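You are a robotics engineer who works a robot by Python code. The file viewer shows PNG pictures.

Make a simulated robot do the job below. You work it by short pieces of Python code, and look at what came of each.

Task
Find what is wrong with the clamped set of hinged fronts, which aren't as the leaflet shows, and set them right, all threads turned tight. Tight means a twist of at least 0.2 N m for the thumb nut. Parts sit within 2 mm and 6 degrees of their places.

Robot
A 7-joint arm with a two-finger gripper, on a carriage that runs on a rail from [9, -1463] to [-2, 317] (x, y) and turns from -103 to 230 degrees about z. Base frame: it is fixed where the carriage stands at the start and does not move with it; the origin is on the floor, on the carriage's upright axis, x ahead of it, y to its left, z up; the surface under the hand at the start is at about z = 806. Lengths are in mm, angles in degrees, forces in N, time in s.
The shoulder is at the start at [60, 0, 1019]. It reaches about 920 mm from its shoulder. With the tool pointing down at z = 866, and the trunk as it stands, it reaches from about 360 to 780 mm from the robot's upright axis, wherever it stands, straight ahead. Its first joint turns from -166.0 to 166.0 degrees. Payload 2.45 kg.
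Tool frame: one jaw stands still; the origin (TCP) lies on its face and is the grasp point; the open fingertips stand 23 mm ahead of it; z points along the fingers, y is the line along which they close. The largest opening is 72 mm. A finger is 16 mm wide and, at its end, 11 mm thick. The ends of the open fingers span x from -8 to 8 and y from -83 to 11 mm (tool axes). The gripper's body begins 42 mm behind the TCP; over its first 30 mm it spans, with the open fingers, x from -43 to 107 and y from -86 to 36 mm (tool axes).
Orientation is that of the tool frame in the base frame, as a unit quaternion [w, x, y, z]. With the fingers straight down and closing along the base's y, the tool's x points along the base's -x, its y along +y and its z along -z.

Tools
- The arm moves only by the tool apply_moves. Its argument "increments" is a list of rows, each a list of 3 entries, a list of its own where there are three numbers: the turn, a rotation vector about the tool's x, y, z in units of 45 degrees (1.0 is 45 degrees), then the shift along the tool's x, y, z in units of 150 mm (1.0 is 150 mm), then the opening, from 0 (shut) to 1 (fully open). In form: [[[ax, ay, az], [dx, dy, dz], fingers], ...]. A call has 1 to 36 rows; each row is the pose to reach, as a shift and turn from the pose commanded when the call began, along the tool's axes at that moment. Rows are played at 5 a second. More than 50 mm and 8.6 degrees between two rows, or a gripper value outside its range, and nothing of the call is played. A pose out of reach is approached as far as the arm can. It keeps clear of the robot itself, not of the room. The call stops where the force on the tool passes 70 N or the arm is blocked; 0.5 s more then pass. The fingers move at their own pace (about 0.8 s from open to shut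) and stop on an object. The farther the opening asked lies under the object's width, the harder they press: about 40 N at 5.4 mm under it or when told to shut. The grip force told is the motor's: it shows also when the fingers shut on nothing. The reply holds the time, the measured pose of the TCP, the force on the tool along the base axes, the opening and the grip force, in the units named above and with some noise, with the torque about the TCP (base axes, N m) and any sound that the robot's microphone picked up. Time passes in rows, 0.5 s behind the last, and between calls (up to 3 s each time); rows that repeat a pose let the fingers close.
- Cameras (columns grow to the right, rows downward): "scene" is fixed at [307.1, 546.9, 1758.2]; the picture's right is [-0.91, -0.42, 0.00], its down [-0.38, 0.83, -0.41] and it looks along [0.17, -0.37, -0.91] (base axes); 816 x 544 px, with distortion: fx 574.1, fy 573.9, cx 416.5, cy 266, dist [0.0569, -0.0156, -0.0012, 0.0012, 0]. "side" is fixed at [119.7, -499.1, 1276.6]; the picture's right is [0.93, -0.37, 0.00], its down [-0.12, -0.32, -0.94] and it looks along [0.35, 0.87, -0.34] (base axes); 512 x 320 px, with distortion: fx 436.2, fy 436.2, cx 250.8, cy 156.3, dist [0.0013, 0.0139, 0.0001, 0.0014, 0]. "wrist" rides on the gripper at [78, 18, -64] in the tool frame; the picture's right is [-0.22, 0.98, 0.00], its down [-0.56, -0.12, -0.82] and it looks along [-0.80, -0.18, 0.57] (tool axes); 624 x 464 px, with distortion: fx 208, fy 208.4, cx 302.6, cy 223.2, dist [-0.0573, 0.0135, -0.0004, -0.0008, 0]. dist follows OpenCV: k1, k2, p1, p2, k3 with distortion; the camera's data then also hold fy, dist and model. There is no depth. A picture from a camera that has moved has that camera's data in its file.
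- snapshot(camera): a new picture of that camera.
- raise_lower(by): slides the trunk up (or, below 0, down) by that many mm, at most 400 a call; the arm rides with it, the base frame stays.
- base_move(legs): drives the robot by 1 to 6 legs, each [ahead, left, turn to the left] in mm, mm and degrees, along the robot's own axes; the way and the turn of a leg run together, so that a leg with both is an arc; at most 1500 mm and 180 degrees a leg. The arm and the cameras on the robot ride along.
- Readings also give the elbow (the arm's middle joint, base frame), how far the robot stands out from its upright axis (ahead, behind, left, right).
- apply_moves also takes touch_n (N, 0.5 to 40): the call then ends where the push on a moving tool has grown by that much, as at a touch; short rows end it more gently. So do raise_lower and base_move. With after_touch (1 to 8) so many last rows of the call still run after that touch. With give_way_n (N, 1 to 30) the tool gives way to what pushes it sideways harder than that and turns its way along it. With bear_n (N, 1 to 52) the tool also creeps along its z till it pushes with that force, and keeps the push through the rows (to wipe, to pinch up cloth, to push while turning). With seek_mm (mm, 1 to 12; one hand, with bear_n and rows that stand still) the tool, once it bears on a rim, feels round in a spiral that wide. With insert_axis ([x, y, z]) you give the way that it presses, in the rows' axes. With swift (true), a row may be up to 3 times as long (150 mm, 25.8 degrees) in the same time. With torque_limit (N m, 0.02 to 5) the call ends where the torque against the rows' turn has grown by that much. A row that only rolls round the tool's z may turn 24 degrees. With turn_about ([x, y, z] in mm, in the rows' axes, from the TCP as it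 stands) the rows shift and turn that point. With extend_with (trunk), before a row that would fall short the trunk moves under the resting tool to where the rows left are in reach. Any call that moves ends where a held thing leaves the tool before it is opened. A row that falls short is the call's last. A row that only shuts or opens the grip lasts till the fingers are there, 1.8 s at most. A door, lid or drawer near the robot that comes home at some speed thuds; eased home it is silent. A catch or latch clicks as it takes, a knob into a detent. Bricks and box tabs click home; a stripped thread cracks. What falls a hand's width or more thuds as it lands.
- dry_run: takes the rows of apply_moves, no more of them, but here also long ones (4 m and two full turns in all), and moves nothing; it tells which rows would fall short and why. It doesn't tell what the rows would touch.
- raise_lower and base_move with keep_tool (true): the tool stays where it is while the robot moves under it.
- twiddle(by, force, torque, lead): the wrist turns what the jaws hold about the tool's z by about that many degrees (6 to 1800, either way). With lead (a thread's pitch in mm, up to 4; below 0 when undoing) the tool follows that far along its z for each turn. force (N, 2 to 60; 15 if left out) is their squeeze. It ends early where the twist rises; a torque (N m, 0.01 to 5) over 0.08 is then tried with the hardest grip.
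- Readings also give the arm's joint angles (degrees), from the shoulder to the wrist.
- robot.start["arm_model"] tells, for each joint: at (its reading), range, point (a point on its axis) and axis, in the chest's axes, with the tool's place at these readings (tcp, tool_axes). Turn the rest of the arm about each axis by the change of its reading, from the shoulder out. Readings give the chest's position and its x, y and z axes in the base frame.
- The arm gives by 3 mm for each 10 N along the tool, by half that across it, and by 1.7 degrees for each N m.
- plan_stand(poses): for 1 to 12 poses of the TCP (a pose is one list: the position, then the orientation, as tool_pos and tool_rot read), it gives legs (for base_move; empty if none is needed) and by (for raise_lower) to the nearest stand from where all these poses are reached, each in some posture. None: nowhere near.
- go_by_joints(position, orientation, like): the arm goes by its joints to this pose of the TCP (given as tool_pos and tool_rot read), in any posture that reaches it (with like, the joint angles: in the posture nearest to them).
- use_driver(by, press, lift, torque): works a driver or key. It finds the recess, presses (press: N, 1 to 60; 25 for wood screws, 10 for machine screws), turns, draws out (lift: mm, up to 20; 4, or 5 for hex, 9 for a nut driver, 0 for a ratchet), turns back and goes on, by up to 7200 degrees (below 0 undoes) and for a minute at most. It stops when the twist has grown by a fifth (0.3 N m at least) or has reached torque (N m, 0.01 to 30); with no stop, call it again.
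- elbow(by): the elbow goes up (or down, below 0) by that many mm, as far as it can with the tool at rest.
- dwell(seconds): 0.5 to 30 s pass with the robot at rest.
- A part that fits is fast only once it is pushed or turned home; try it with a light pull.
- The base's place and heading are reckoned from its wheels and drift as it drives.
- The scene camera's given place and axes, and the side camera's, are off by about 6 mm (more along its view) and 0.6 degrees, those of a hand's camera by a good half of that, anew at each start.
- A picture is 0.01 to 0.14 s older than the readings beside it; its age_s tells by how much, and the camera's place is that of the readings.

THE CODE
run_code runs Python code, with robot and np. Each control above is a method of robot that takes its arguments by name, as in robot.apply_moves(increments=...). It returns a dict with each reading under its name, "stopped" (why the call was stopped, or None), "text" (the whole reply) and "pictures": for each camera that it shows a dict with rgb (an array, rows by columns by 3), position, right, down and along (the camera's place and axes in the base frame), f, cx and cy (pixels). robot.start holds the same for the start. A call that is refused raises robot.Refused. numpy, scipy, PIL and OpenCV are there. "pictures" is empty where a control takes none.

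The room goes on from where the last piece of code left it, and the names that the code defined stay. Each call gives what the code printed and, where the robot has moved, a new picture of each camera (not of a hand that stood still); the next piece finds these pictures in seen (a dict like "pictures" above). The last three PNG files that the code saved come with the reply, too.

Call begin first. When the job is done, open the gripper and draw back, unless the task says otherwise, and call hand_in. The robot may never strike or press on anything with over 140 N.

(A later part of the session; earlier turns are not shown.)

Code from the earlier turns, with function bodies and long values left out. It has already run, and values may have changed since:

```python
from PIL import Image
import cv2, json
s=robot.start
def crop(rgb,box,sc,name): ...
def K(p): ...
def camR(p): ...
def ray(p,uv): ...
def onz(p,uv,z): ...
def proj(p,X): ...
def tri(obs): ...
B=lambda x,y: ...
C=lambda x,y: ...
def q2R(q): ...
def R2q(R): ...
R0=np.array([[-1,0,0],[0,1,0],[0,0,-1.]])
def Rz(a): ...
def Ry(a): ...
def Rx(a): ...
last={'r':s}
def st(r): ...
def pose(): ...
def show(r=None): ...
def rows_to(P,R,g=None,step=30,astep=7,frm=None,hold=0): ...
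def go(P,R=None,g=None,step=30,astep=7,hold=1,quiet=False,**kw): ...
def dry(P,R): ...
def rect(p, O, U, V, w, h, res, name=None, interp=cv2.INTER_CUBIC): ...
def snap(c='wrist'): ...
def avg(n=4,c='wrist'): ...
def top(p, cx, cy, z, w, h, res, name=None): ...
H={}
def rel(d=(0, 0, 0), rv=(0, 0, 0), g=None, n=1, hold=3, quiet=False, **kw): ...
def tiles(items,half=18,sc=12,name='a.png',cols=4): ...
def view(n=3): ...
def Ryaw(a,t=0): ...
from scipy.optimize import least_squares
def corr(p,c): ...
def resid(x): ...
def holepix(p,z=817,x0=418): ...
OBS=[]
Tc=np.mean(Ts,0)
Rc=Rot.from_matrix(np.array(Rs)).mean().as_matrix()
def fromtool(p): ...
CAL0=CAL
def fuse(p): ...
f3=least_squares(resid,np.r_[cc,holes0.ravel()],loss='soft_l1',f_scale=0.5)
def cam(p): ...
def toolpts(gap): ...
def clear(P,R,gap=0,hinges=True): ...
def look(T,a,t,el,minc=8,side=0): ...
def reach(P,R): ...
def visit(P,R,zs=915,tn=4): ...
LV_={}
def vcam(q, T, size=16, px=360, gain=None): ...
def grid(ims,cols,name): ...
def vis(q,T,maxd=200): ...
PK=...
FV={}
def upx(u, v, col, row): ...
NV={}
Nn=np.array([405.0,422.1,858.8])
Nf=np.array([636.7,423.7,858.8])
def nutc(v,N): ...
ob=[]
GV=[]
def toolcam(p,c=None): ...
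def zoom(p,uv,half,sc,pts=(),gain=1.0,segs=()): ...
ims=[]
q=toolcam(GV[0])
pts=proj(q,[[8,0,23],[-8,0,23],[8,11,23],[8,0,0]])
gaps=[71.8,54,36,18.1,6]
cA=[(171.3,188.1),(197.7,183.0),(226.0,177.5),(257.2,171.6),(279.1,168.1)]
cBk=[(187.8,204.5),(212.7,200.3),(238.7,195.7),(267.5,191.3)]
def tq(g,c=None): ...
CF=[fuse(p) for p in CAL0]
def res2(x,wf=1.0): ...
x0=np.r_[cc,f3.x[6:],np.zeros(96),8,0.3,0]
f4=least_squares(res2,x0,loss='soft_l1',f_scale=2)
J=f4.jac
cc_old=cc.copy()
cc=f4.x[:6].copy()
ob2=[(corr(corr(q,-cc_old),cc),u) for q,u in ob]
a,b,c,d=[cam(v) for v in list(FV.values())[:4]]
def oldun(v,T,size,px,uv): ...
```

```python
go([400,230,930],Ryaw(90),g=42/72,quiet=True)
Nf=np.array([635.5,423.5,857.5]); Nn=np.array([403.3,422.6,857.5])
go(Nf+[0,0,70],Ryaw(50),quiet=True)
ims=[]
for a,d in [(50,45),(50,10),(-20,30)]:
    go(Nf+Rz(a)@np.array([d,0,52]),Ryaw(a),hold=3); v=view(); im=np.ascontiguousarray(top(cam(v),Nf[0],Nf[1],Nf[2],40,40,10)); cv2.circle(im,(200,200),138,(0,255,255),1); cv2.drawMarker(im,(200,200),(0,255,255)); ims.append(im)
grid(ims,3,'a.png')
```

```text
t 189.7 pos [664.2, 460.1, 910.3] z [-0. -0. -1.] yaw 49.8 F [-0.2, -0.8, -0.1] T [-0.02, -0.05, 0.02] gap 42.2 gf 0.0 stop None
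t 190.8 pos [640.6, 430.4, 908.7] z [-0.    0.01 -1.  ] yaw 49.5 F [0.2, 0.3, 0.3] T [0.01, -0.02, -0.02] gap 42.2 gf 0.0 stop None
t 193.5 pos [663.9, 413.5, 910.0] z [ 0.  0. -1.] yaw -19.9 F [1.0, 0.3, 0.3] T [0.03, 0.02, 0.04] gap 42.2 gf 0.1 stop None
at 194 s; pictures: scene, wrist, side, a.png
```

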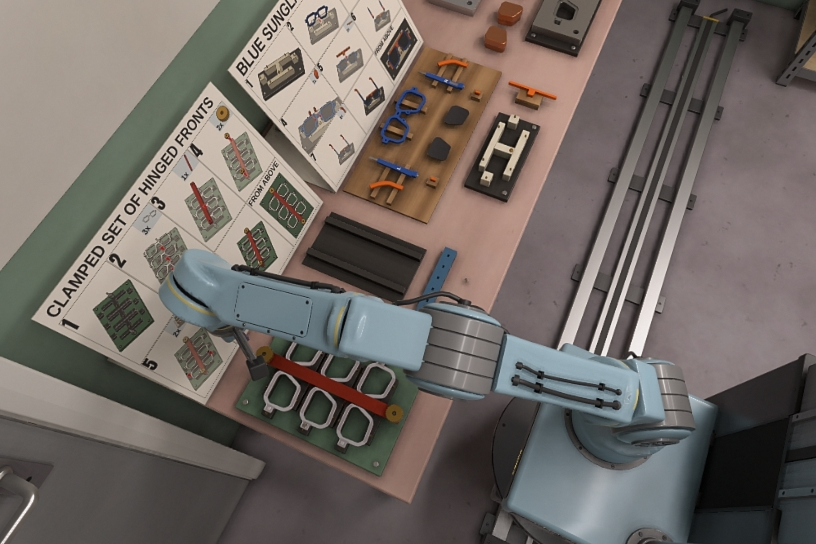

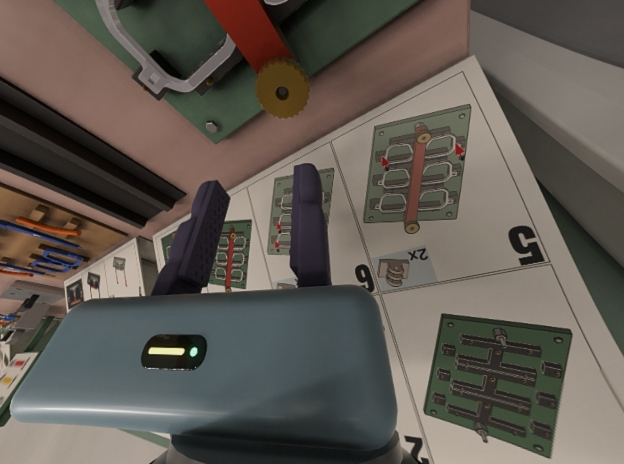

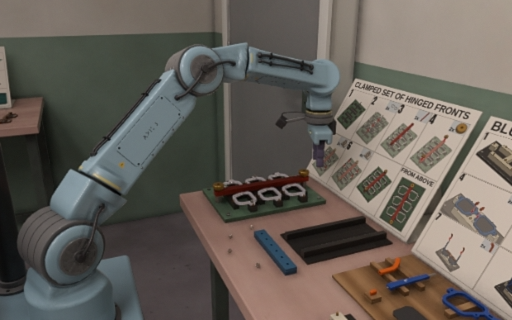

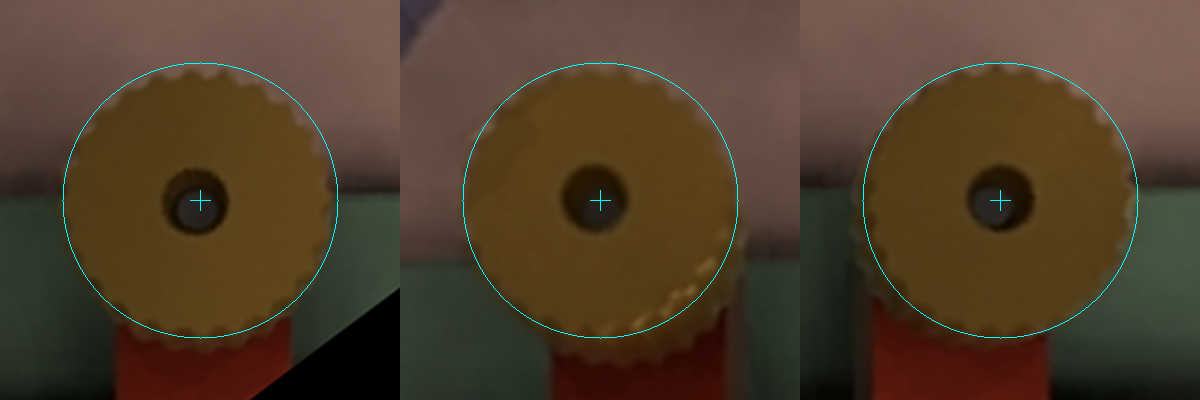

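```python
Nf=np.array([635.5,423.8,857.5])
def gripnut(N,a):
    R=Ryaw(a)
    go(N+R@np.array([0,17,0])+[0,0,45],R,g=42/72,hold=2,quiet=True)
    r=go(N+R@np.array([0,17,0])+[0,0,13.5],R,step=4,touch_n=4,hold=2)
    if r['stopped']: return
    r=go(N+R@np.array([0,13.8,0])+[0,0,13.5],R,step=1,touch_n=3,hold=2)
    rel(g=25/72,hold=4); rel(g=0,hold=4)
def nuttorque(r):
    R=q2R(r['tool_rot']); F=np.array(r.get('mean force',r['contact_force'])); T=np.array(r['wrist_torque'])
    return (T+np.cross(R@np.array([0,0.0133,0]),F))[2]
def turnnut(deg,lim,stepd=2):
    n=int(deg/stepd)
    rows=[[[0,0,stepd*i/45],[0,0,0],0.0] for i in range(1,n+1)]
    r=st(robot.apply_moves(increments=rows,turn_about=[0,-13.3,0],torque_limit=lim)); show(r); print('nut torque',nuttorque(r)); return r
gripnut(Nf,50)
v0=view()
r=turnnut(60,0.3)
for i in range(2):
    r=st(robot.dwell(seconds=0.5)); show(); print(nuttorque(r))
v1=view()
grid([zoom(v,(268,187),40,7,gain=1.5) for v in (v0,v1)],2,'a.png')
```

```text
t 198.3 pos [620.2, 434.7, 871.2] z [ 0.  0. -1.] yaw 50.1 F [0.9, -0.2, 0.7] T [0.02, 0.02, 0.0] gap 42.2 gf 0.0 stop None
t 200.1 pos [626.0, 432.5, 873.7] z [ 0.  0. -1.] yaw 50.1 F [0.6, 0.3, 0.0] T [-0.01, 0.0, -0.01] gap 42.2 gf 0.2 stop None
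t 201.5 pos [626.2, 432.3, 873.7] z [ 0.  0. -1.] yaw 50.1 F [0.9, -0.6, 0.0] T [-0.01, 0.05, 0.0] gap 26.4 gf 11.0 stop None
t 202.9 pos [626.4, 432.1, 873.7] z [ 0.  0. -1.] yaw 50.1 F [1.3, 0.0, 0.0] T [0.0, 0.04, -0.01] gap 25.8 gf 37.7 stop None
t 212.6 pos [637.9, 436.3, 871.6] z [ 0. -0. -1.] yaw -7.3 F [-0.5, -1.0, 0.1] T [0.0, 0.04, -0.03] gap 25.8 gf 37.7 stop stopped in row 30: the torque grew by the amount asked; the commanded pose is now the measured one
nut torque -0.025103294917213363
t 213.1 pos [637.8, 436.3, 871.6] z [ 0. -0. -1.] yaw -7.3 F [-0.4, -1.0, 0.3] T [0.03, 0.02, -0.07] gap 25.8 gf 37.6 stop None
-0.06713691355173128
t 213.7 pos [637.8, 436.3, 871.6] z [ 0. -0. -1.] yaw -7.3 F [0.7, -0.1, 0.1] T [0.03, -0.03, -0.08] gap 25.8 gf 37.2 stop None
-0.07558497479454575
at 214 s; pictures: scene, wrist, side, a.png
```

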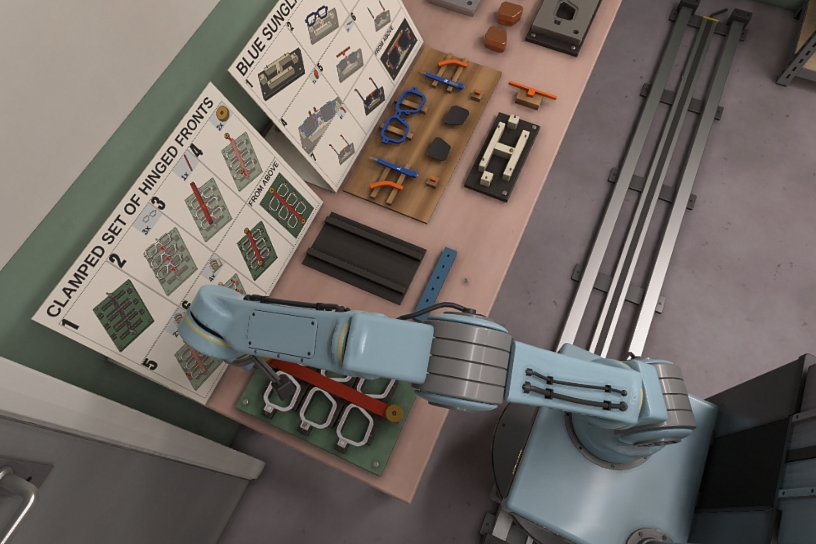

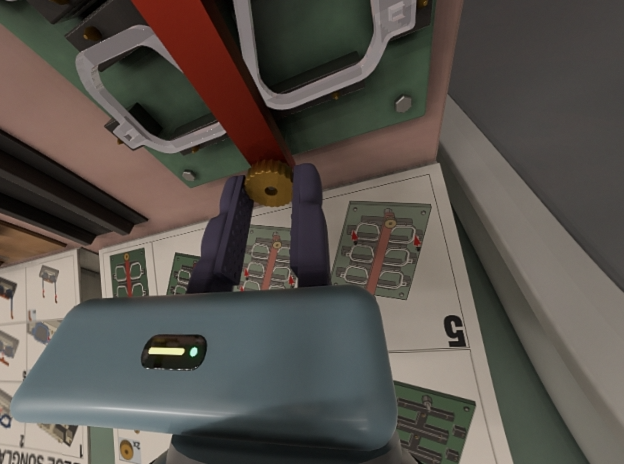

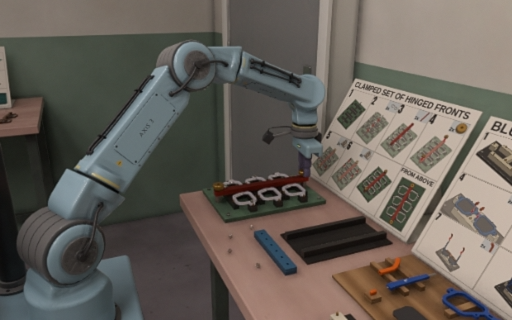

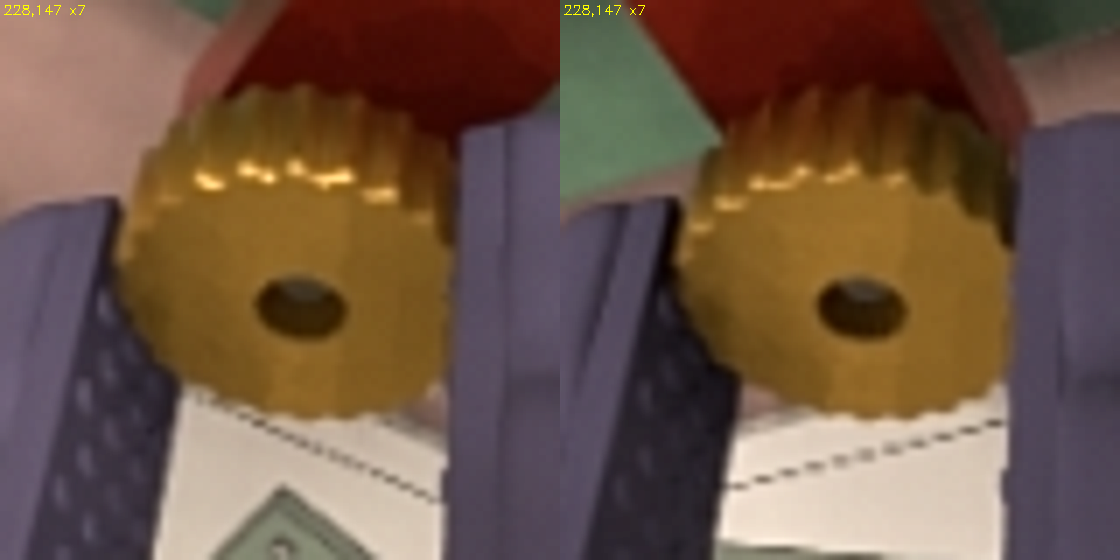

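```python
def probe(nmax=8,stepd=0.3,goal=0.28):
    tot=0
    for i in range(nmax):
        r=st(robot.apply_moves(increments=[[[0,0,stepd/45],[0,0,0],0.0]]*4,turn_about=[0,-13.3,0])); tot+=stepd
        t=nuttorque(r); print(round(tot,1),round(t,3),r['contact_force'],r['wrist_torque'],r['stopped'], [l for l in r['text'].split('\n') if 'sound' in l or 'heard' in l])
        if t>goal: break
probe()
```

```text
0.3 -0.012 [-1.0, -0.3, 0.4] [-0.02, 0.0, -0.02] None []
0.6 0.141 [0.3, -0.6, 0.7] [-0.02, 0.02, 0.14] None []
0.9 0.125 [1.0, -0.1, -0.2] [0.02, 0.02, 0.13] None []
1.2 0.156 [-0.3, 0.3, 0.3] [0.02, 0.0, 0.16] None []
1.5 0.124 [0.4, -0.1, -0.7] [-0.01, 0.0, 0.13] None []
1.8 0.17 [1.1, -0.5, 0.1] [0.02, -0.04, 0.18] None []
2.1 0.123 [1.6, -2.0, -0.5] [0.01, 0.0, 0.14] None []
2.4 0.131 [-0.3, -0.9, 0.5] [-0.02, 0.0, 0.14] None []
at 221 s; pictures: scene, wrist, side
```

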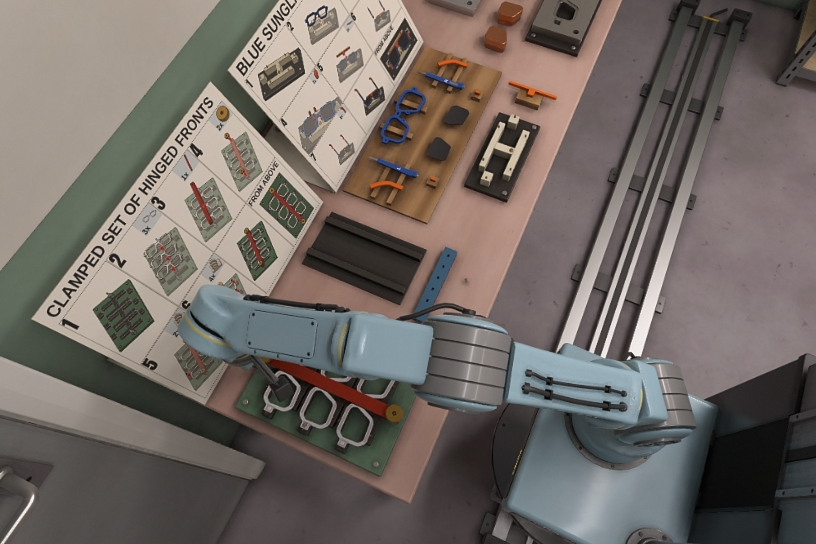

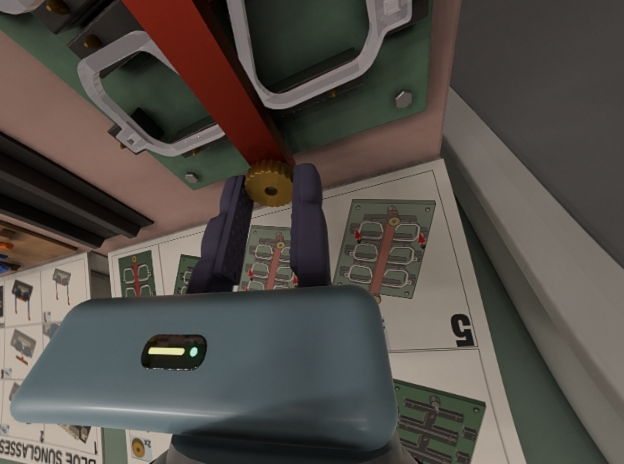

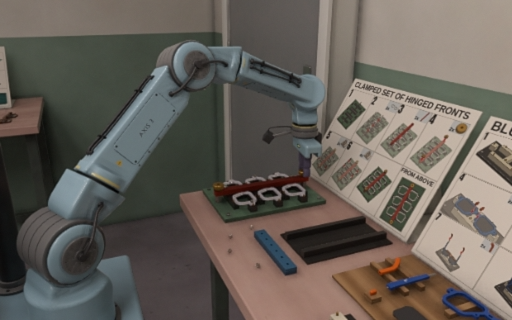

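```python
vs=[v1,view()]
for i in range(6):
    rows=[[[0,0,j/45],[0,0,0],0.0] for j in (1,2,3,4)]; rows+=[rows[-1]]*1
    r=st(robot.apply_moves(increments=rows,turn_about=[0,-13.3,0])); t=nuttorque(r); show(); print(round(t,3)); vs.append(view())
    if t>0.28: break
grid([zoom(v,(268,183),30,6,gain=1.5) for v in vs],4,'a.png')
```

```text
t 221.9 pos [640.1, 435.0, 872.3] z [ 0. -0. -1.] yaw -13.2 F [-2.0, -2.2, 0.6] T [0.0, -0.03, 0.29] gap 25.8 gf 37.7 stop None
0.309
at 222 s; pictures: scene, wrist, side, a.png
```

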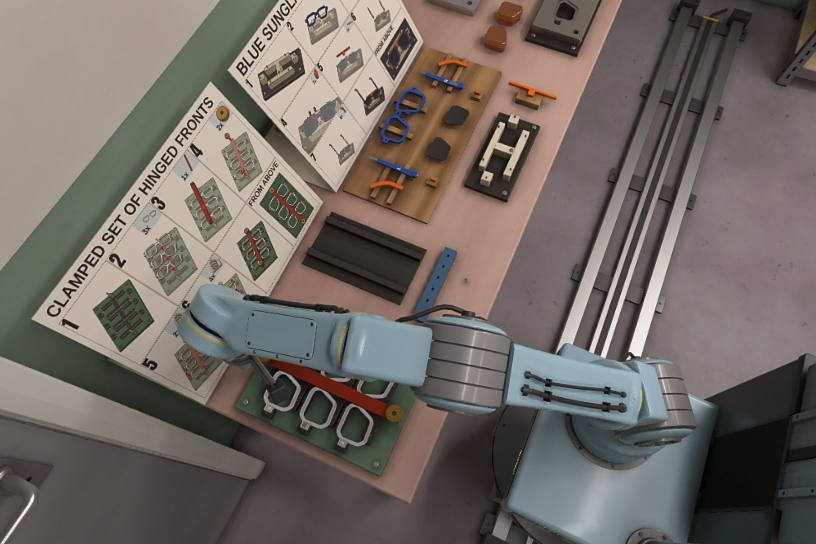

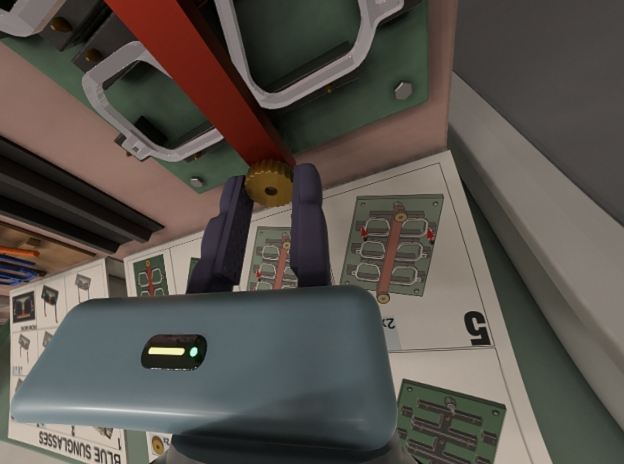

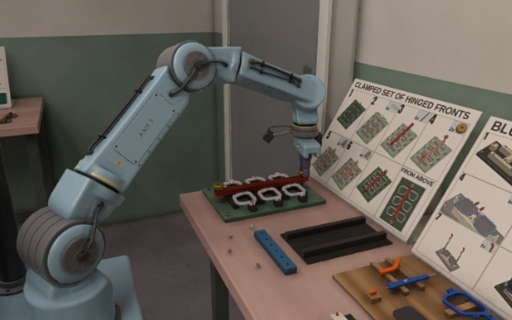

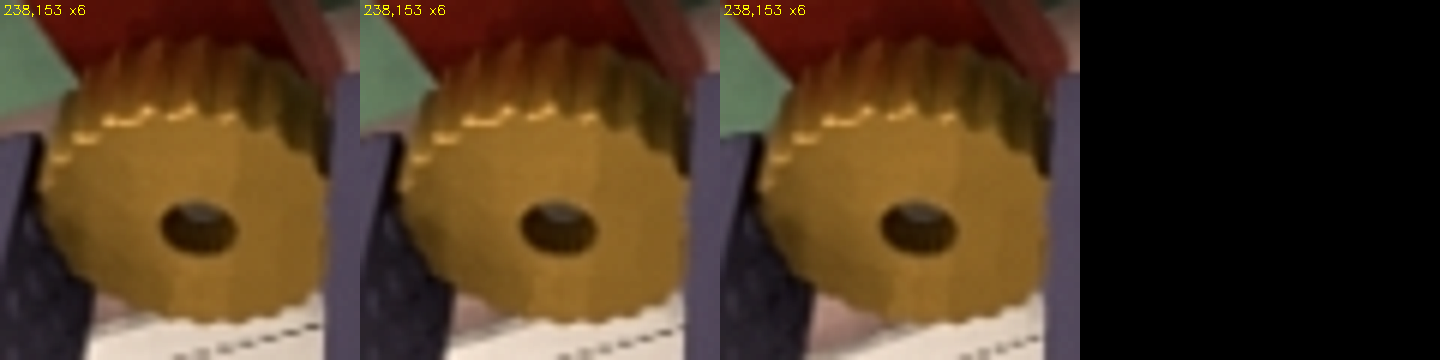

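```python
for i in range(3):
    r=st(robot.dwell(seconds=0.7)); print(round(nuttorque(r),3),r['wrist_torque'],r['contact_force'])
probe(nmax=4,stepd=0.5,goal=0.36)
```

```text
0.151 [0.07, 0.03, 0.12] [-3.4, -1.6, 0.7]
0.065 [0.05, -0.03, 0.04] [-2.5, -1.7, 0.3]
0.116 [0.05, 0.0, 0.09] [-2.8, -1.3, 0.8]
0.5 0.138 [0.5, -0.4, 0.4] [0.0, -0.01, 0.14] None []
1.0 0.139 [1.2, -0.4, -0.5] [0.01, -0.01, 0.14] None []
1.5 0.179 [-2.8, -1.7, 0.3] [0.02, 0.06, 0.15] None []
2.0 0.159 [-3.4, -2.2, 0.0] [0.02, -0.06, 0.13] None []
at 228 s; pictures: scene, wrist, side
```

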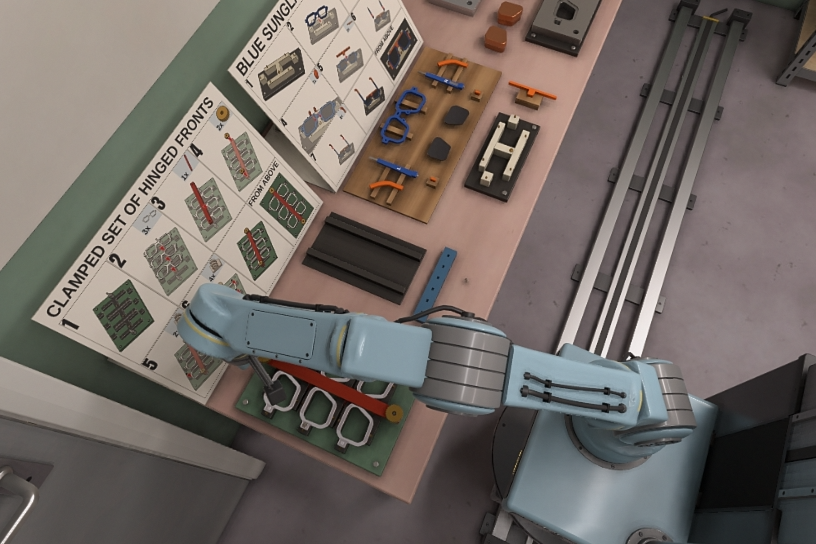

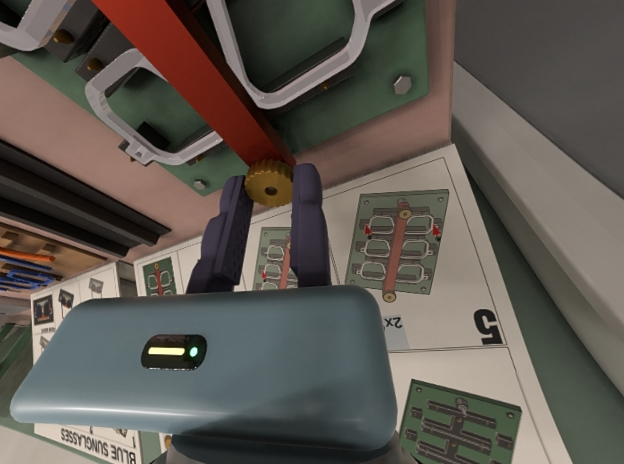

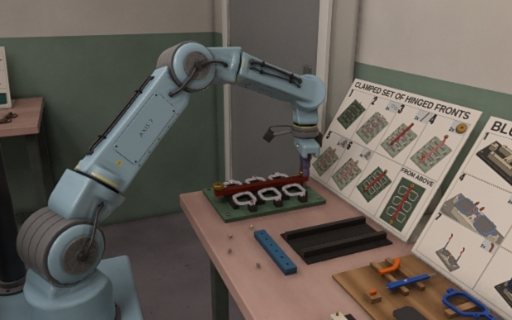

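```python
r=st(robot.dwell(seconds=5)); show()
r=turnnut(18,0.35,stepd=0.5); print(r['text'])
```

```text
t 232.6 pos [639.9, 435.8, 871.6] z [ 0.  0. -1.] yaw -15.6 F [-2.9, -1.5, 0.3] T [0.03, -0.01, 0.03] gap 25.8 gf 38.1 stop None
t 245.6 pos [643.2, 433.9, 871.7] z [ 0.   -0.01 -1.  ] yaw -33.0 F [1.7, -2.6, 0.3] T [-0.02, -0.01, 0.36] gap 25.8 gf 38.2 stop None
nut torque 0.32220659150274855
time_s: 245.6
tool_pos: [643.2, 433.9, 871.7]
tool_rot: [0.001, 0.284, 0.959, -0.003]
contact_force: [1.7, -2.6, 0.3]
wrist_torque: [-0.02, -0.01, 0.36]
finger_gap: 25.8
gripper_force: 38.2
joint angles: [-31.8, 44.3, -26.2, 70.9, -4.5, 81.7, 14.8]
elbow: [330.7, 395.5, 1136.1]
joints allow a turn about the tool's z of: [230.0, -220.0]
trunk travel left (down, up): [-353.0, 237.0]
robot x, y, heading: [-3.5, 246.1, -0.0]
stands out: [700.0, 228.0, 280.0, 1922.0]
chest position: [-1.0, 247.9, 869.3]
chest axes: [[1.0, -0.003, -0.0001], [0.003, 1.0, 0.0001], [0.0001, -0.0001, 1.0]]
at 246 s; pictures: scene, wrist, side
```

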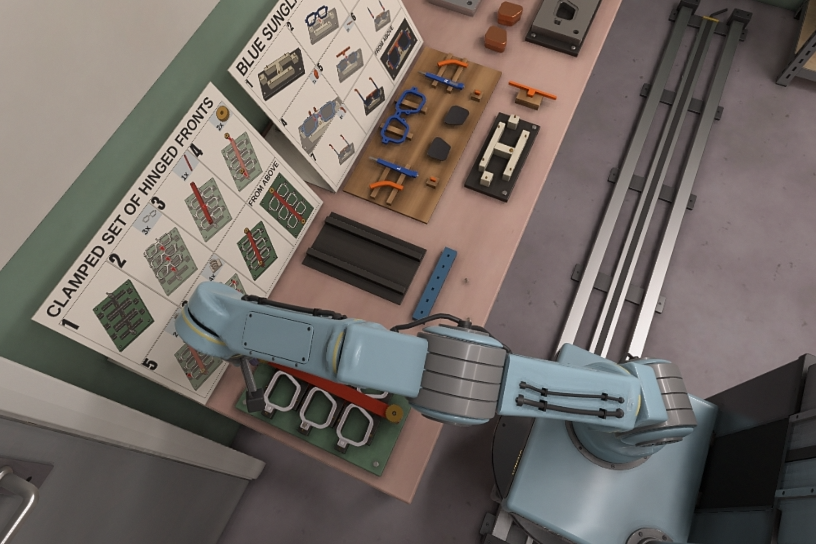

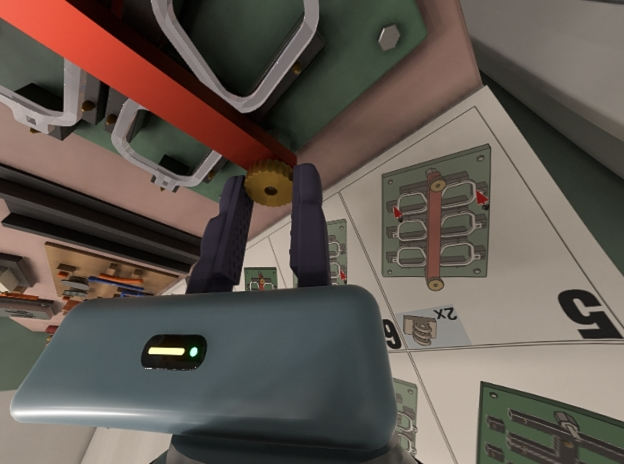

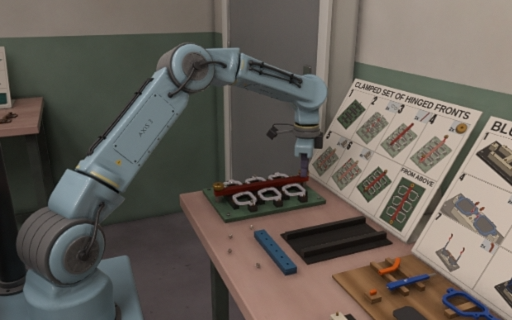

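```python
def letgo():
    r=st(robot.dwell(seconds=2))
    rel(g=42/72,hold=3,quiet=True); R=pose()[1]
    rel(R@np.array([0,3,0.]),hold=1,quiet=True); rel([0,0,45],n=4,hold=0)
letgo()
gripnut(Nn,30)
r=turnnut(5,0.4,stepd=0.5)
```

```text
t 250.4 pos [644.1, 436.0, 916.4] z [-0.   -0.01 -1.  ] yaw -33.8 F [0.3, 0.3, -0.9] T [0.01, 0.03, -0.01] gap 41.5 gf 0.1 stop None
t 255.4 pos [395.5, 438.4, 871.1] z [-0. -0. -1.] yaw 30.5 F [0.6, -0.1, 0.0] T [-0.01, -0.01, 0.03] gap 41.5 gf 0.0 stop None
t 256.8 pos [396.6, 435.5, 871.6] z [-0.01  0.01 -1.  ] yaw 29.9 F [-0.7, 0.0, -0.7] T [0.03, -0.03, -0.02] gap 41.5 gf 0.0 stop None
t 258.2 pos [397.6, 433.0, 871.6] z [-0.01  0.01 -1.  ] yaw 29.9 F [1.6, -3.9, 0.1] T [0.02, -0.04, 0.04] gap 26.3 gf 11.8 stop None
t 259.6 pos [397.8, 432.7, 871.5] z [-0.01  0.   -1.  ] yaw 29.9 F [2.0, -4.4, 0.6] T [0.01, 0.02, 0.04] gap 25.5 gf 37.0 stop None
t 263.3 pos [398.1, 434.9, 870.7] z [ 0.01  0.   -1.  ] yaw 25.5 F [3.6, -1.5, 2.8] T [0.0, 0.03, 0.31] gap 25.5 gf 37.8 stop None
nut torque 0.27540164170025094
at 263 s; pictures: scene, wrist, side
```

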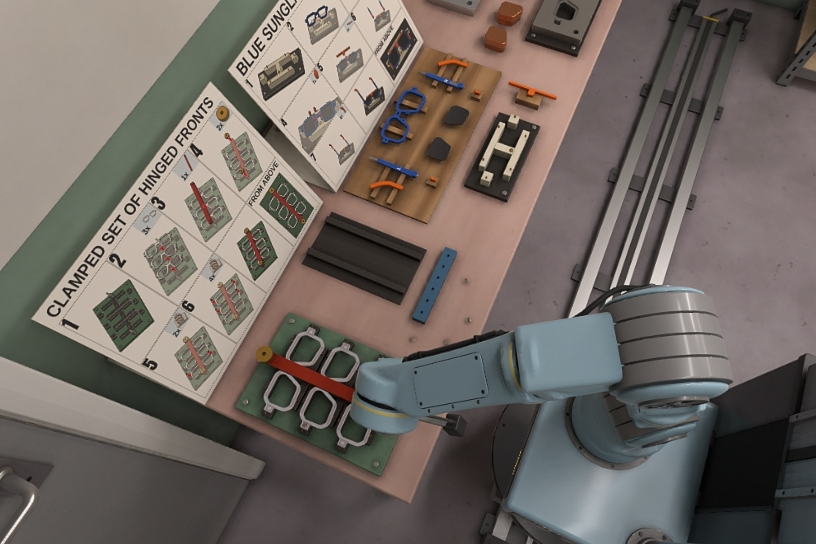

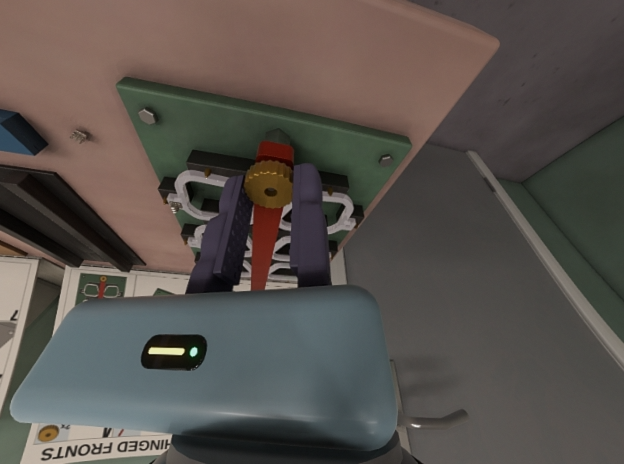

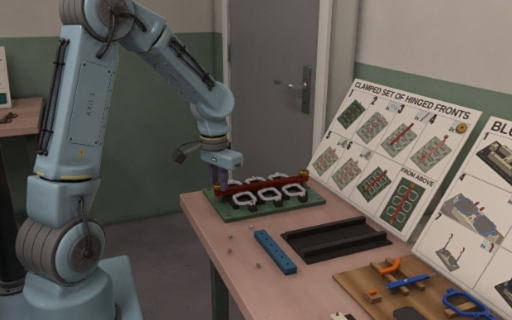

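```python
r=st(robot.dwell(seconds=4))
r=turnnut(20,0.38,stepd=1)
letgo()
```

```text
t 272.0 pos [403.4, 434.4, 870.9] z [ 0.  0. -1.] yaw 4.9 F [2.1, -5.0, 0.1] T [-0.01, -0.02, 0.04] gap 24.9 gf 33.4 stop None
nut torque 0.017887432937507695
t 277.2 pos [401.3, 440.2, 915.7] z [ 0.  0. -1.] yaw 4.9 F [0.6, 0.1, -0.5] T [0.0, 0.0, 0.01] gap 41.5 gf 0.2 stop None
at 277 s; pictures: scene, wrist, side
```

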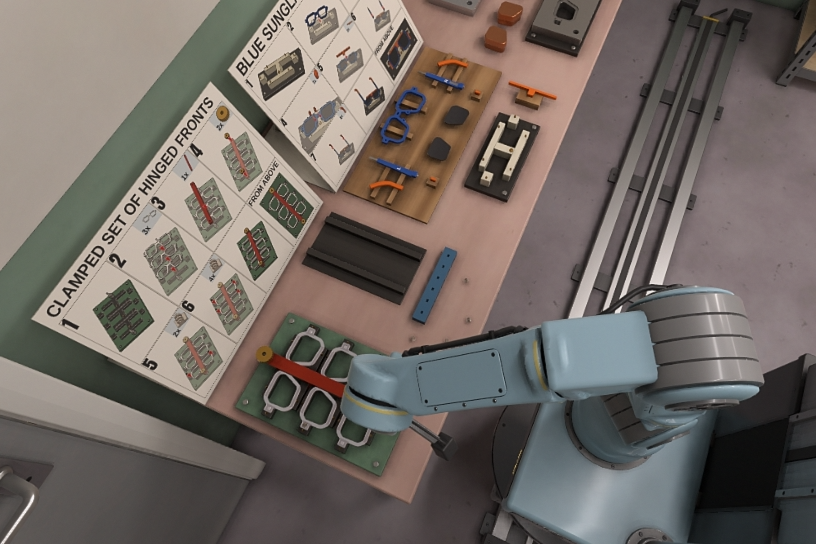

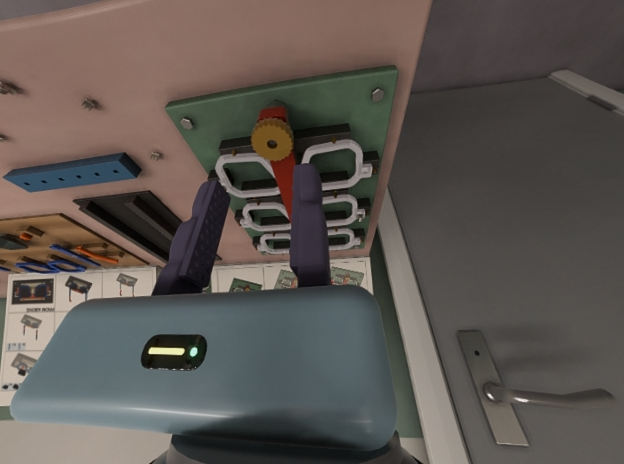

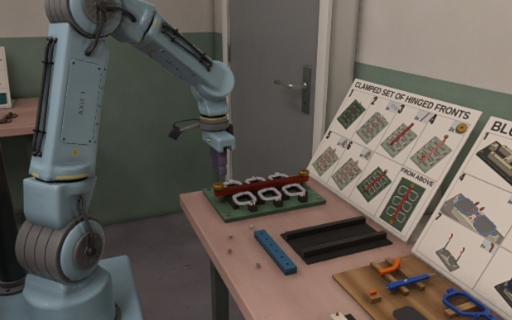

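```python
known=set(s.keys())|{'mean force',"joints allow a turn about the tool's z of"}
LOG=[]
def st(r):
    last['r']=r; LOG.append(r['text'])
    for k in r:
        if k not in known: print('  **',k,r[k])
    for l in r['text'].split('\n'):
        if any(w in l.lower() for w in ('sound','click','thud','crack','heard','micro')): print('  ##',l)
    return r
gripnut(Nn,30)
vs=[view()]
for i in range(5):
    r=turnnut(2.5,0.45,stepd=0.5); vs.append(view())
grid([zoom(v,(268,183),30,8,gain=1.5) for v in vs],3,'a.png')
```

```text
t 280.7 pos [395.4, 436.3, 870.6] z [ 0.  0. -1.] yaw 30.3 F [-0.2, 0.1, 0.8] T [0.01, -0.01, 0.02] gap 41.5 gf 0.1 stop None
t 281.9 pos [395.7, 436.0, 870.7] z [ 0.  0. -1.] yaw 30.1 F [-0.6, 0.2, -0.1] T [0.01, 0.0, 0.01] gap 41.5 gf 0.2 stop None
t 283.3 pos [397.8, 433.7, 870.9] z [ 0. -0. -1.] yaw 30.1 F [3.2, -4.6, -0.3] T [-0.05, -0.03, 0.0] gap 26.2 gf 7.4 stop None
t 284.7 pos [398.0, 433.2, 871.0] z [ 0.  0. -1.] yaw 30.1 F [2.4, -6.2, 0.1] T [-0.04, 0.04, 0.02] gap 25.5 gf 36.4 stop None
t 286.7 pos [397.9, 433.1, 870.7] z [ 0.  0. -1.] yaw 28.4 F [3.4, -5.1, -0.5] T [0.08, 0.0, 0.3] gap 25.5 gf 36.7 stop None
nut torque 0.2924134114609871
t 287.9 pos [399.2, 434.6, 871.4] z [ 0.  0. -1.] yaw 25.5 F [3.3, -4.5, -0.9] T [-0.13, -0.04, 0.36] gap 25.5 gf 36.8 stop None
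nut torque 0.3462061318537506
t 289.1 pos [399.8, 433.8, 870.6] z [-0.01 -0.   -1.  ] yaw 23.3 F [3.8, -6.4, -0.3] T [-0.04, -0.05, 0.31] gap 25.5 gf 36.9 stop None
nut torque 0.29727957762533086
t 290.2 pos [398.4, 435.3, 870.2] z [-0. -0. -1.] yaw 20.7 F [3.0, -4.1, -0.1] T [-0.13, -0.09, 0.33] gap 25.5 gf 37.7 stop None
nut torque 0.3119880571142475
t 291.4 pos [400.6, 433.7, 871.1] z [-0. -0. -1.] yaw 17.9 F [3.0, -6.4, -0.9] T [-0.01, -0.06, 0.3] gap 25.5 gf 37.8 stop None
nut torque 0.2882671306287757
at 291 s; pictures: scene, wrist, side, a.png
```

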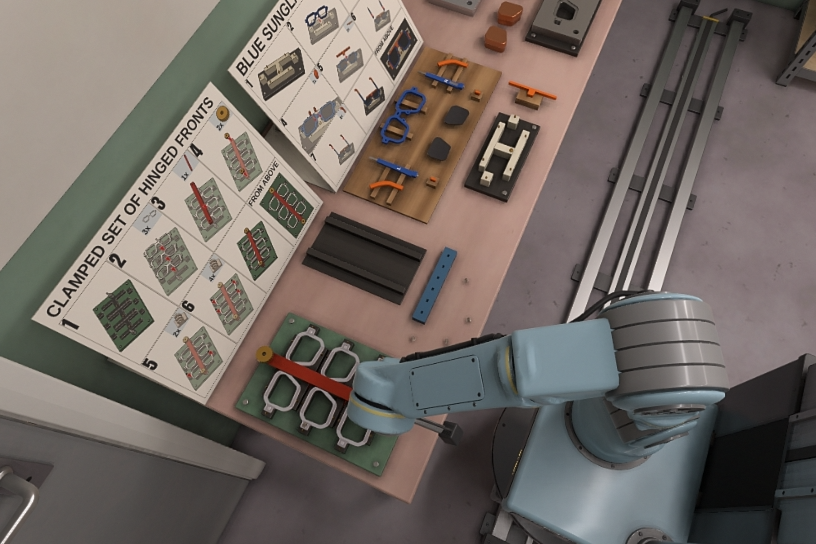

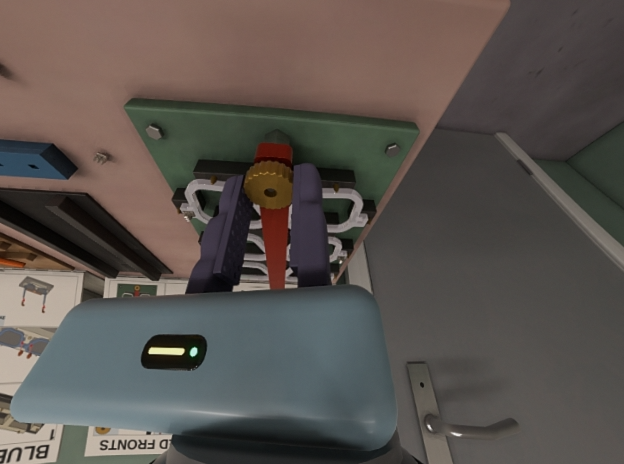

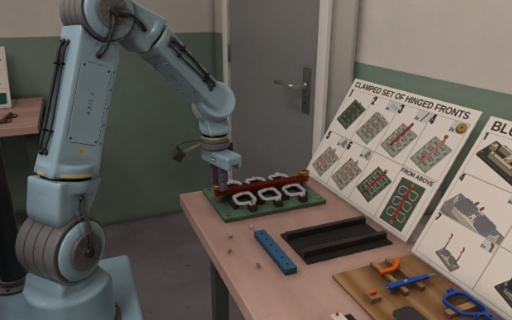

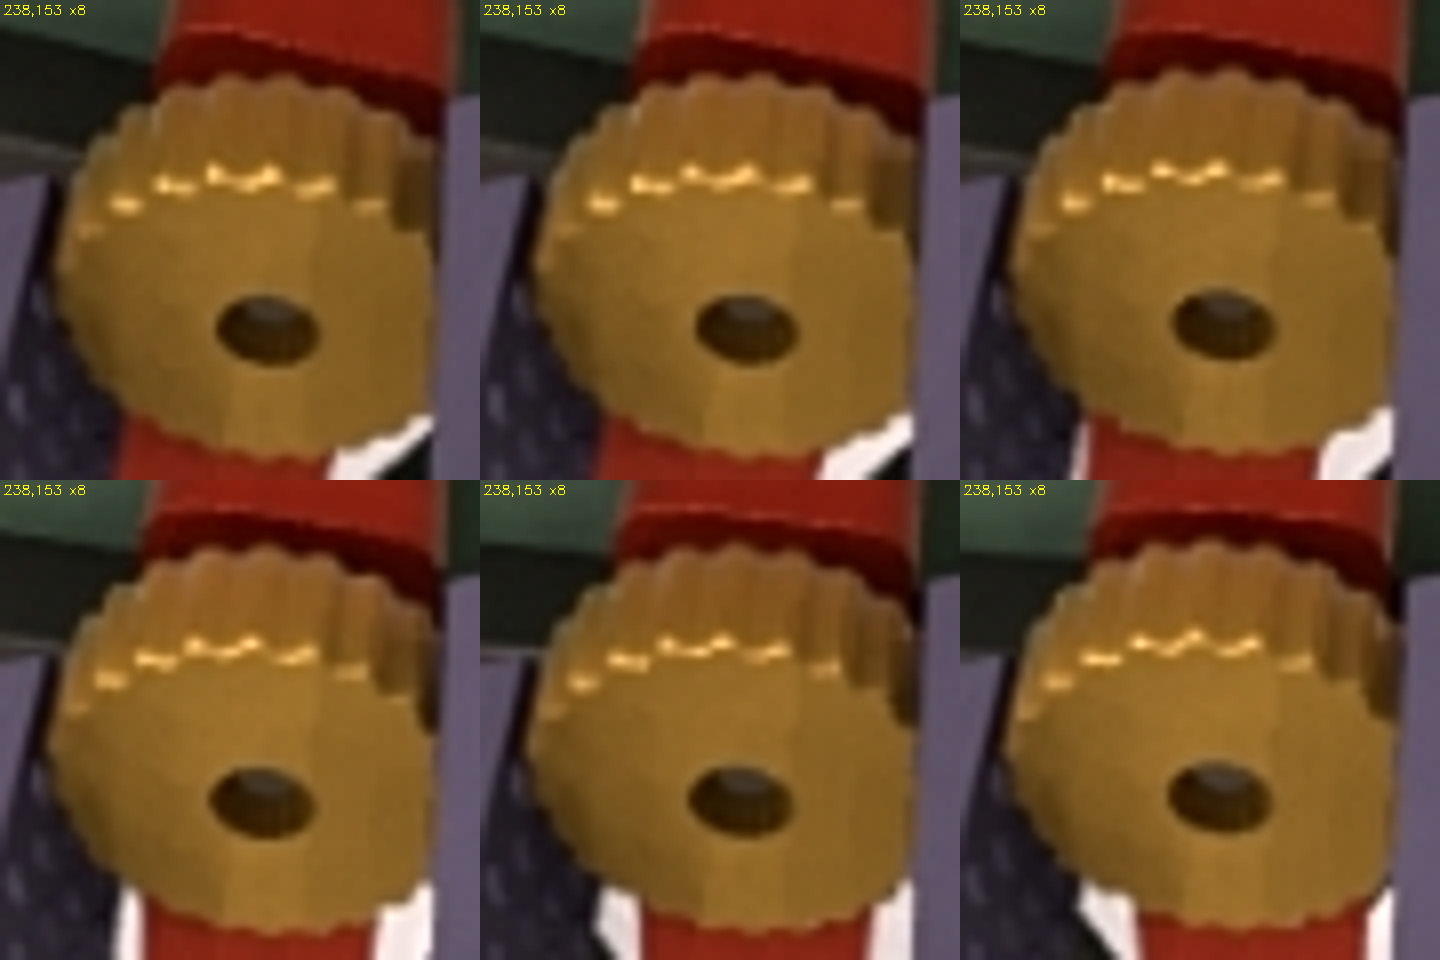

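```python
letgo()
TV={}
for n in ['h1','h2','h3','h4']:
    h=H[n]
    P=np.array([h[0]+52,h[1]-15,862 if n=='h1' else 850])
    if n=='h1': go([P[0],P[1],915],R0,g=12/72,quiet=True)
    print(clear(P,R0,12))
    go([P[0],P[1],865],R0,quiet=True,hold=0)
    go(P,R0,hold=3); TV[n]=view(5)
ims=[]
for n in TV:
    im=np.ascontiguousarray(np.clip(top(cam(TV[n]),H[n][0],H[n][1],804.2,20,20,30)*1.4,0,255).astype(np.uint8)); cv2.putText(im,n,(5,20),0,0.6,(255,255,0),1); ims.append(im)
grid(ims,2,'a.png')
```

```text
t 296.9 pos [397.2, 439.3, 917.4] z [-0. -0. -1.] yaw 17.6 F [0.3, -0.9, 1.6] T [0.0, 0.01, 0.0] gap 41.7 gf 0.1 stop None
17.0
t 300.7 pos [486.0, 271.7, 861.1] z [ 0.  0. -1.] yaw 0.3 F [0.5, -0.5, 0.3] T [-0.05, 0.0, 0.01] gap 11.6 gf 0.0 stop None
8.0
t 302.4 pos [432.3, 250.0, 849.7] z [ 0.  0. -1.] yaw -0.1 F [0.3, 0.0, -0.5] T [0.01, -0.03, -0.01] gap 11.6 gf 0.0 stop None
9.4226268785796
t 304.1 pos [412.9, 201.5, 848.2] z [-0.01  0.   -1.  ] yaw -0.0 F [0.7, 0.6, 0.1] T [0.0, 0.01, 0.02] gap 11.6 gf 0.0 stop None
8.0
t 306.0 pos [444.9, 133.5, 851.3] z [-0. -0. -1.] yaw 0.1 F [-0.2, 1.6, 0.0] T [0.03, -0.01, 0.0] gap 11.6 gf 0.2 stop None
at 306 s; pictures: scene, wrist, side, a.png
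```

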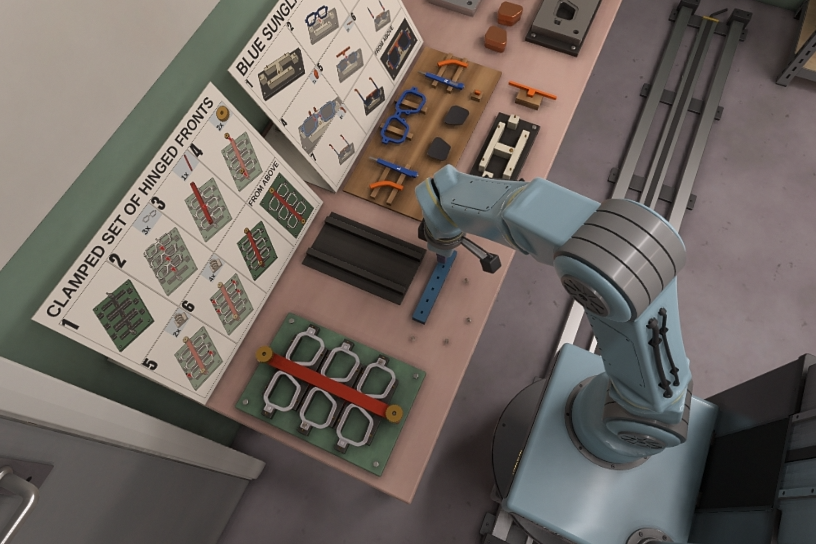

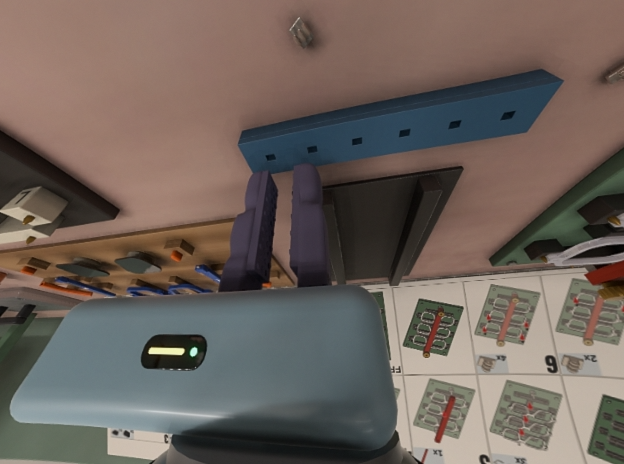

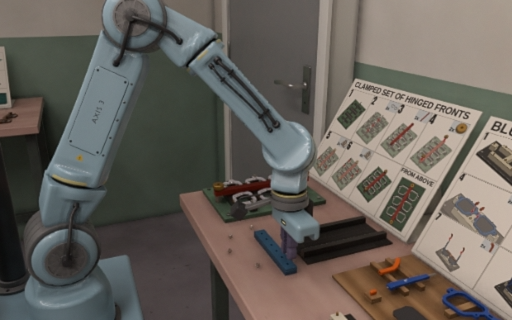

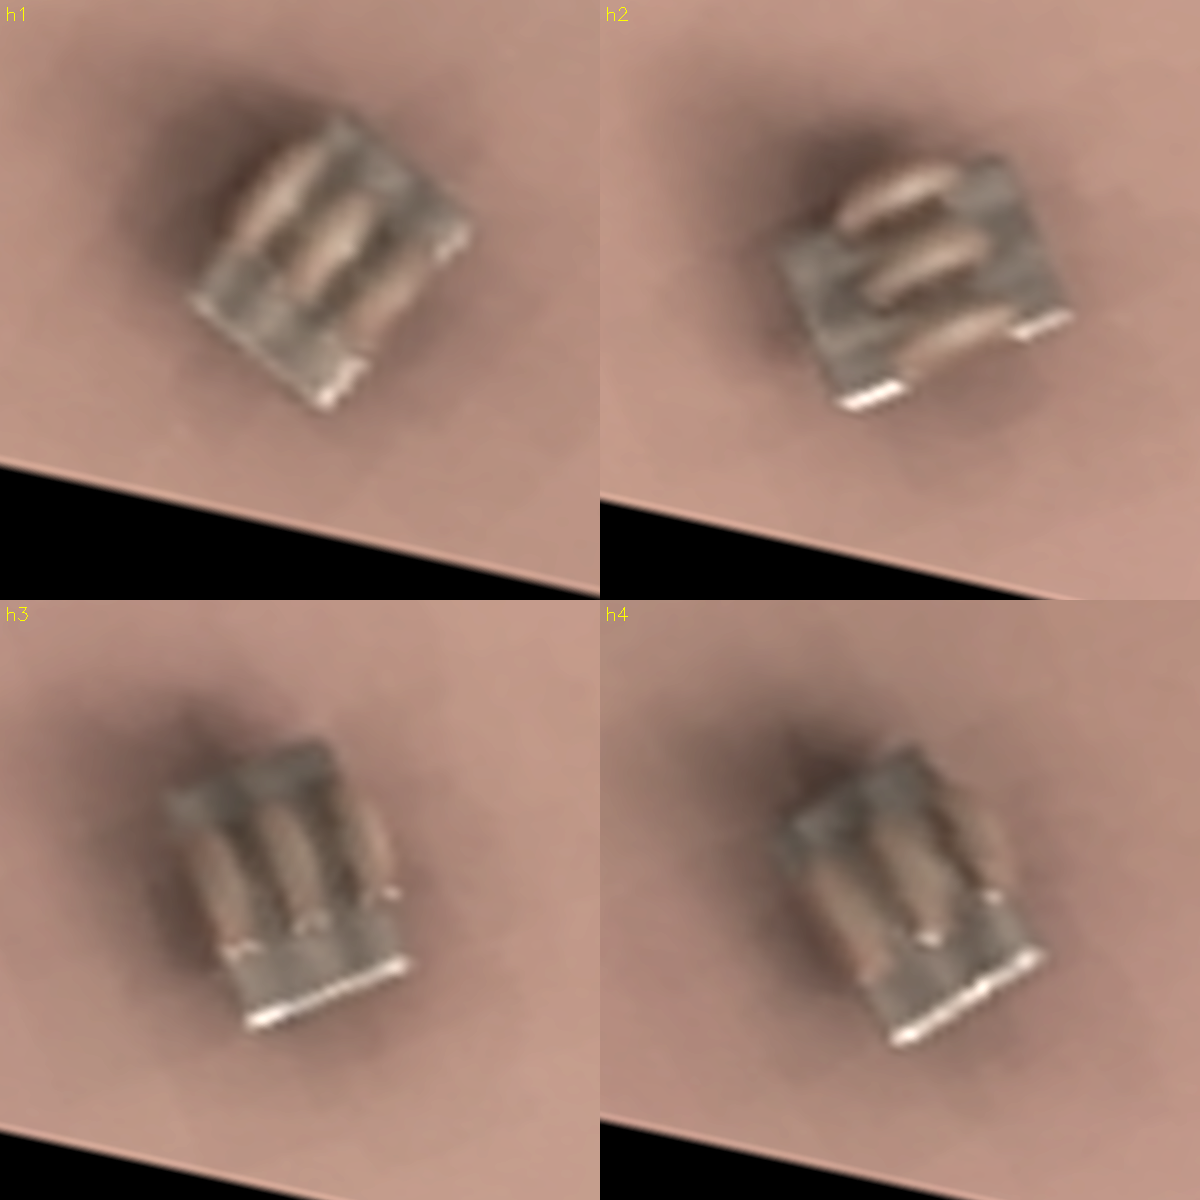

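```python
HP={}
for n,(u,v),a in [('h1',(333,262),-39.3),('h2',(325,281),-68.1),('h3',(289,281),20.2),('h4',(308,294),30.3)]:
    HP[n]=[np.array([H[n][0]+(300-v)/30,H[n][1]-(u-300)/30,803.0]),a]; print(n,HP[n])
MD=dict(L=4.15,W=2.95,T=1.2,kc=4.0,kr=2.2,pl=2.2,pw=1.5,pd=2.8)
def wire(peg=True,kn=True):
    m=MD;S=[]
    def box(l,w,z0,z1):
        c=[(l,w),(-l,w),(-l,-w),(l,-w)]
        for i in range(4):
            a,b=c[i],c[(i+1)%4]
            S.append([(*a,z0),(*b,z0)]);S.append([(*a,z1),(*b,z1)]);S.append([(*a,z0),(*a,z1)])
    box(m['L'],m['W'],0,m['T'])
    if peg: box(m['pl'],m['pw'],-m['pd'],0)
    if kn:
        for v in (-m['W'],m['W']):
            t=np.radians(np.arange(0,181,20)); P=[(m['kr'],v,m['T'])]+[(m['kr']*np.cos(x),v,m['kc']+m['kr']*np.sin(x)) for x in t]+[(-m['kr'],v,m['T'])]
            S+= [[P[i],P[i+1]] for i in range(len(P)-1)]
    return np.array(S,float)
def draw(im,pj,S,col=(0,255,255),al=0.55):
    o=im.copy()
    for sg in S:
        a,b=pj(sg); cv2.line(o,tuple(int(round(x*16)) for x in a),tuple(int(round(x*16)) for x in b),col,1,cv2.LINE_AA,4)
    return cv2.addWeighted(o,al,im,1-al,0)
def hw(P,a,**k): return wire(**k)@Rz(a).T+P
ims=[]
for n,k in [('h2',('h2',-45)),('h3',('h3',-90)),('h4',('h4',-90)),('h1',('h2',-45)),('h3',('h2',-45)),('h4',('h3',-90))]:
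    im,pj,un,el,az=vcam(cam(LV_[k]),HP[n][0]+[0,0,1.5],size=18,px=500); ims.append(draw(im,pj,hw(*HP[n])))
grid(ims,3,'a.png')
```

```text
h1 [array([434.38, 286.18, 803.  ]), -39.3]
h2 [array([378.83, 266.26, 803.  ]), -68.1]
h3 [array([359.65, 215.48, 803.  ]), 20.2]
h4 [array([391.62, 147.86, 803.  ]), 30.3]
at 306 s; pictures: a.png
```

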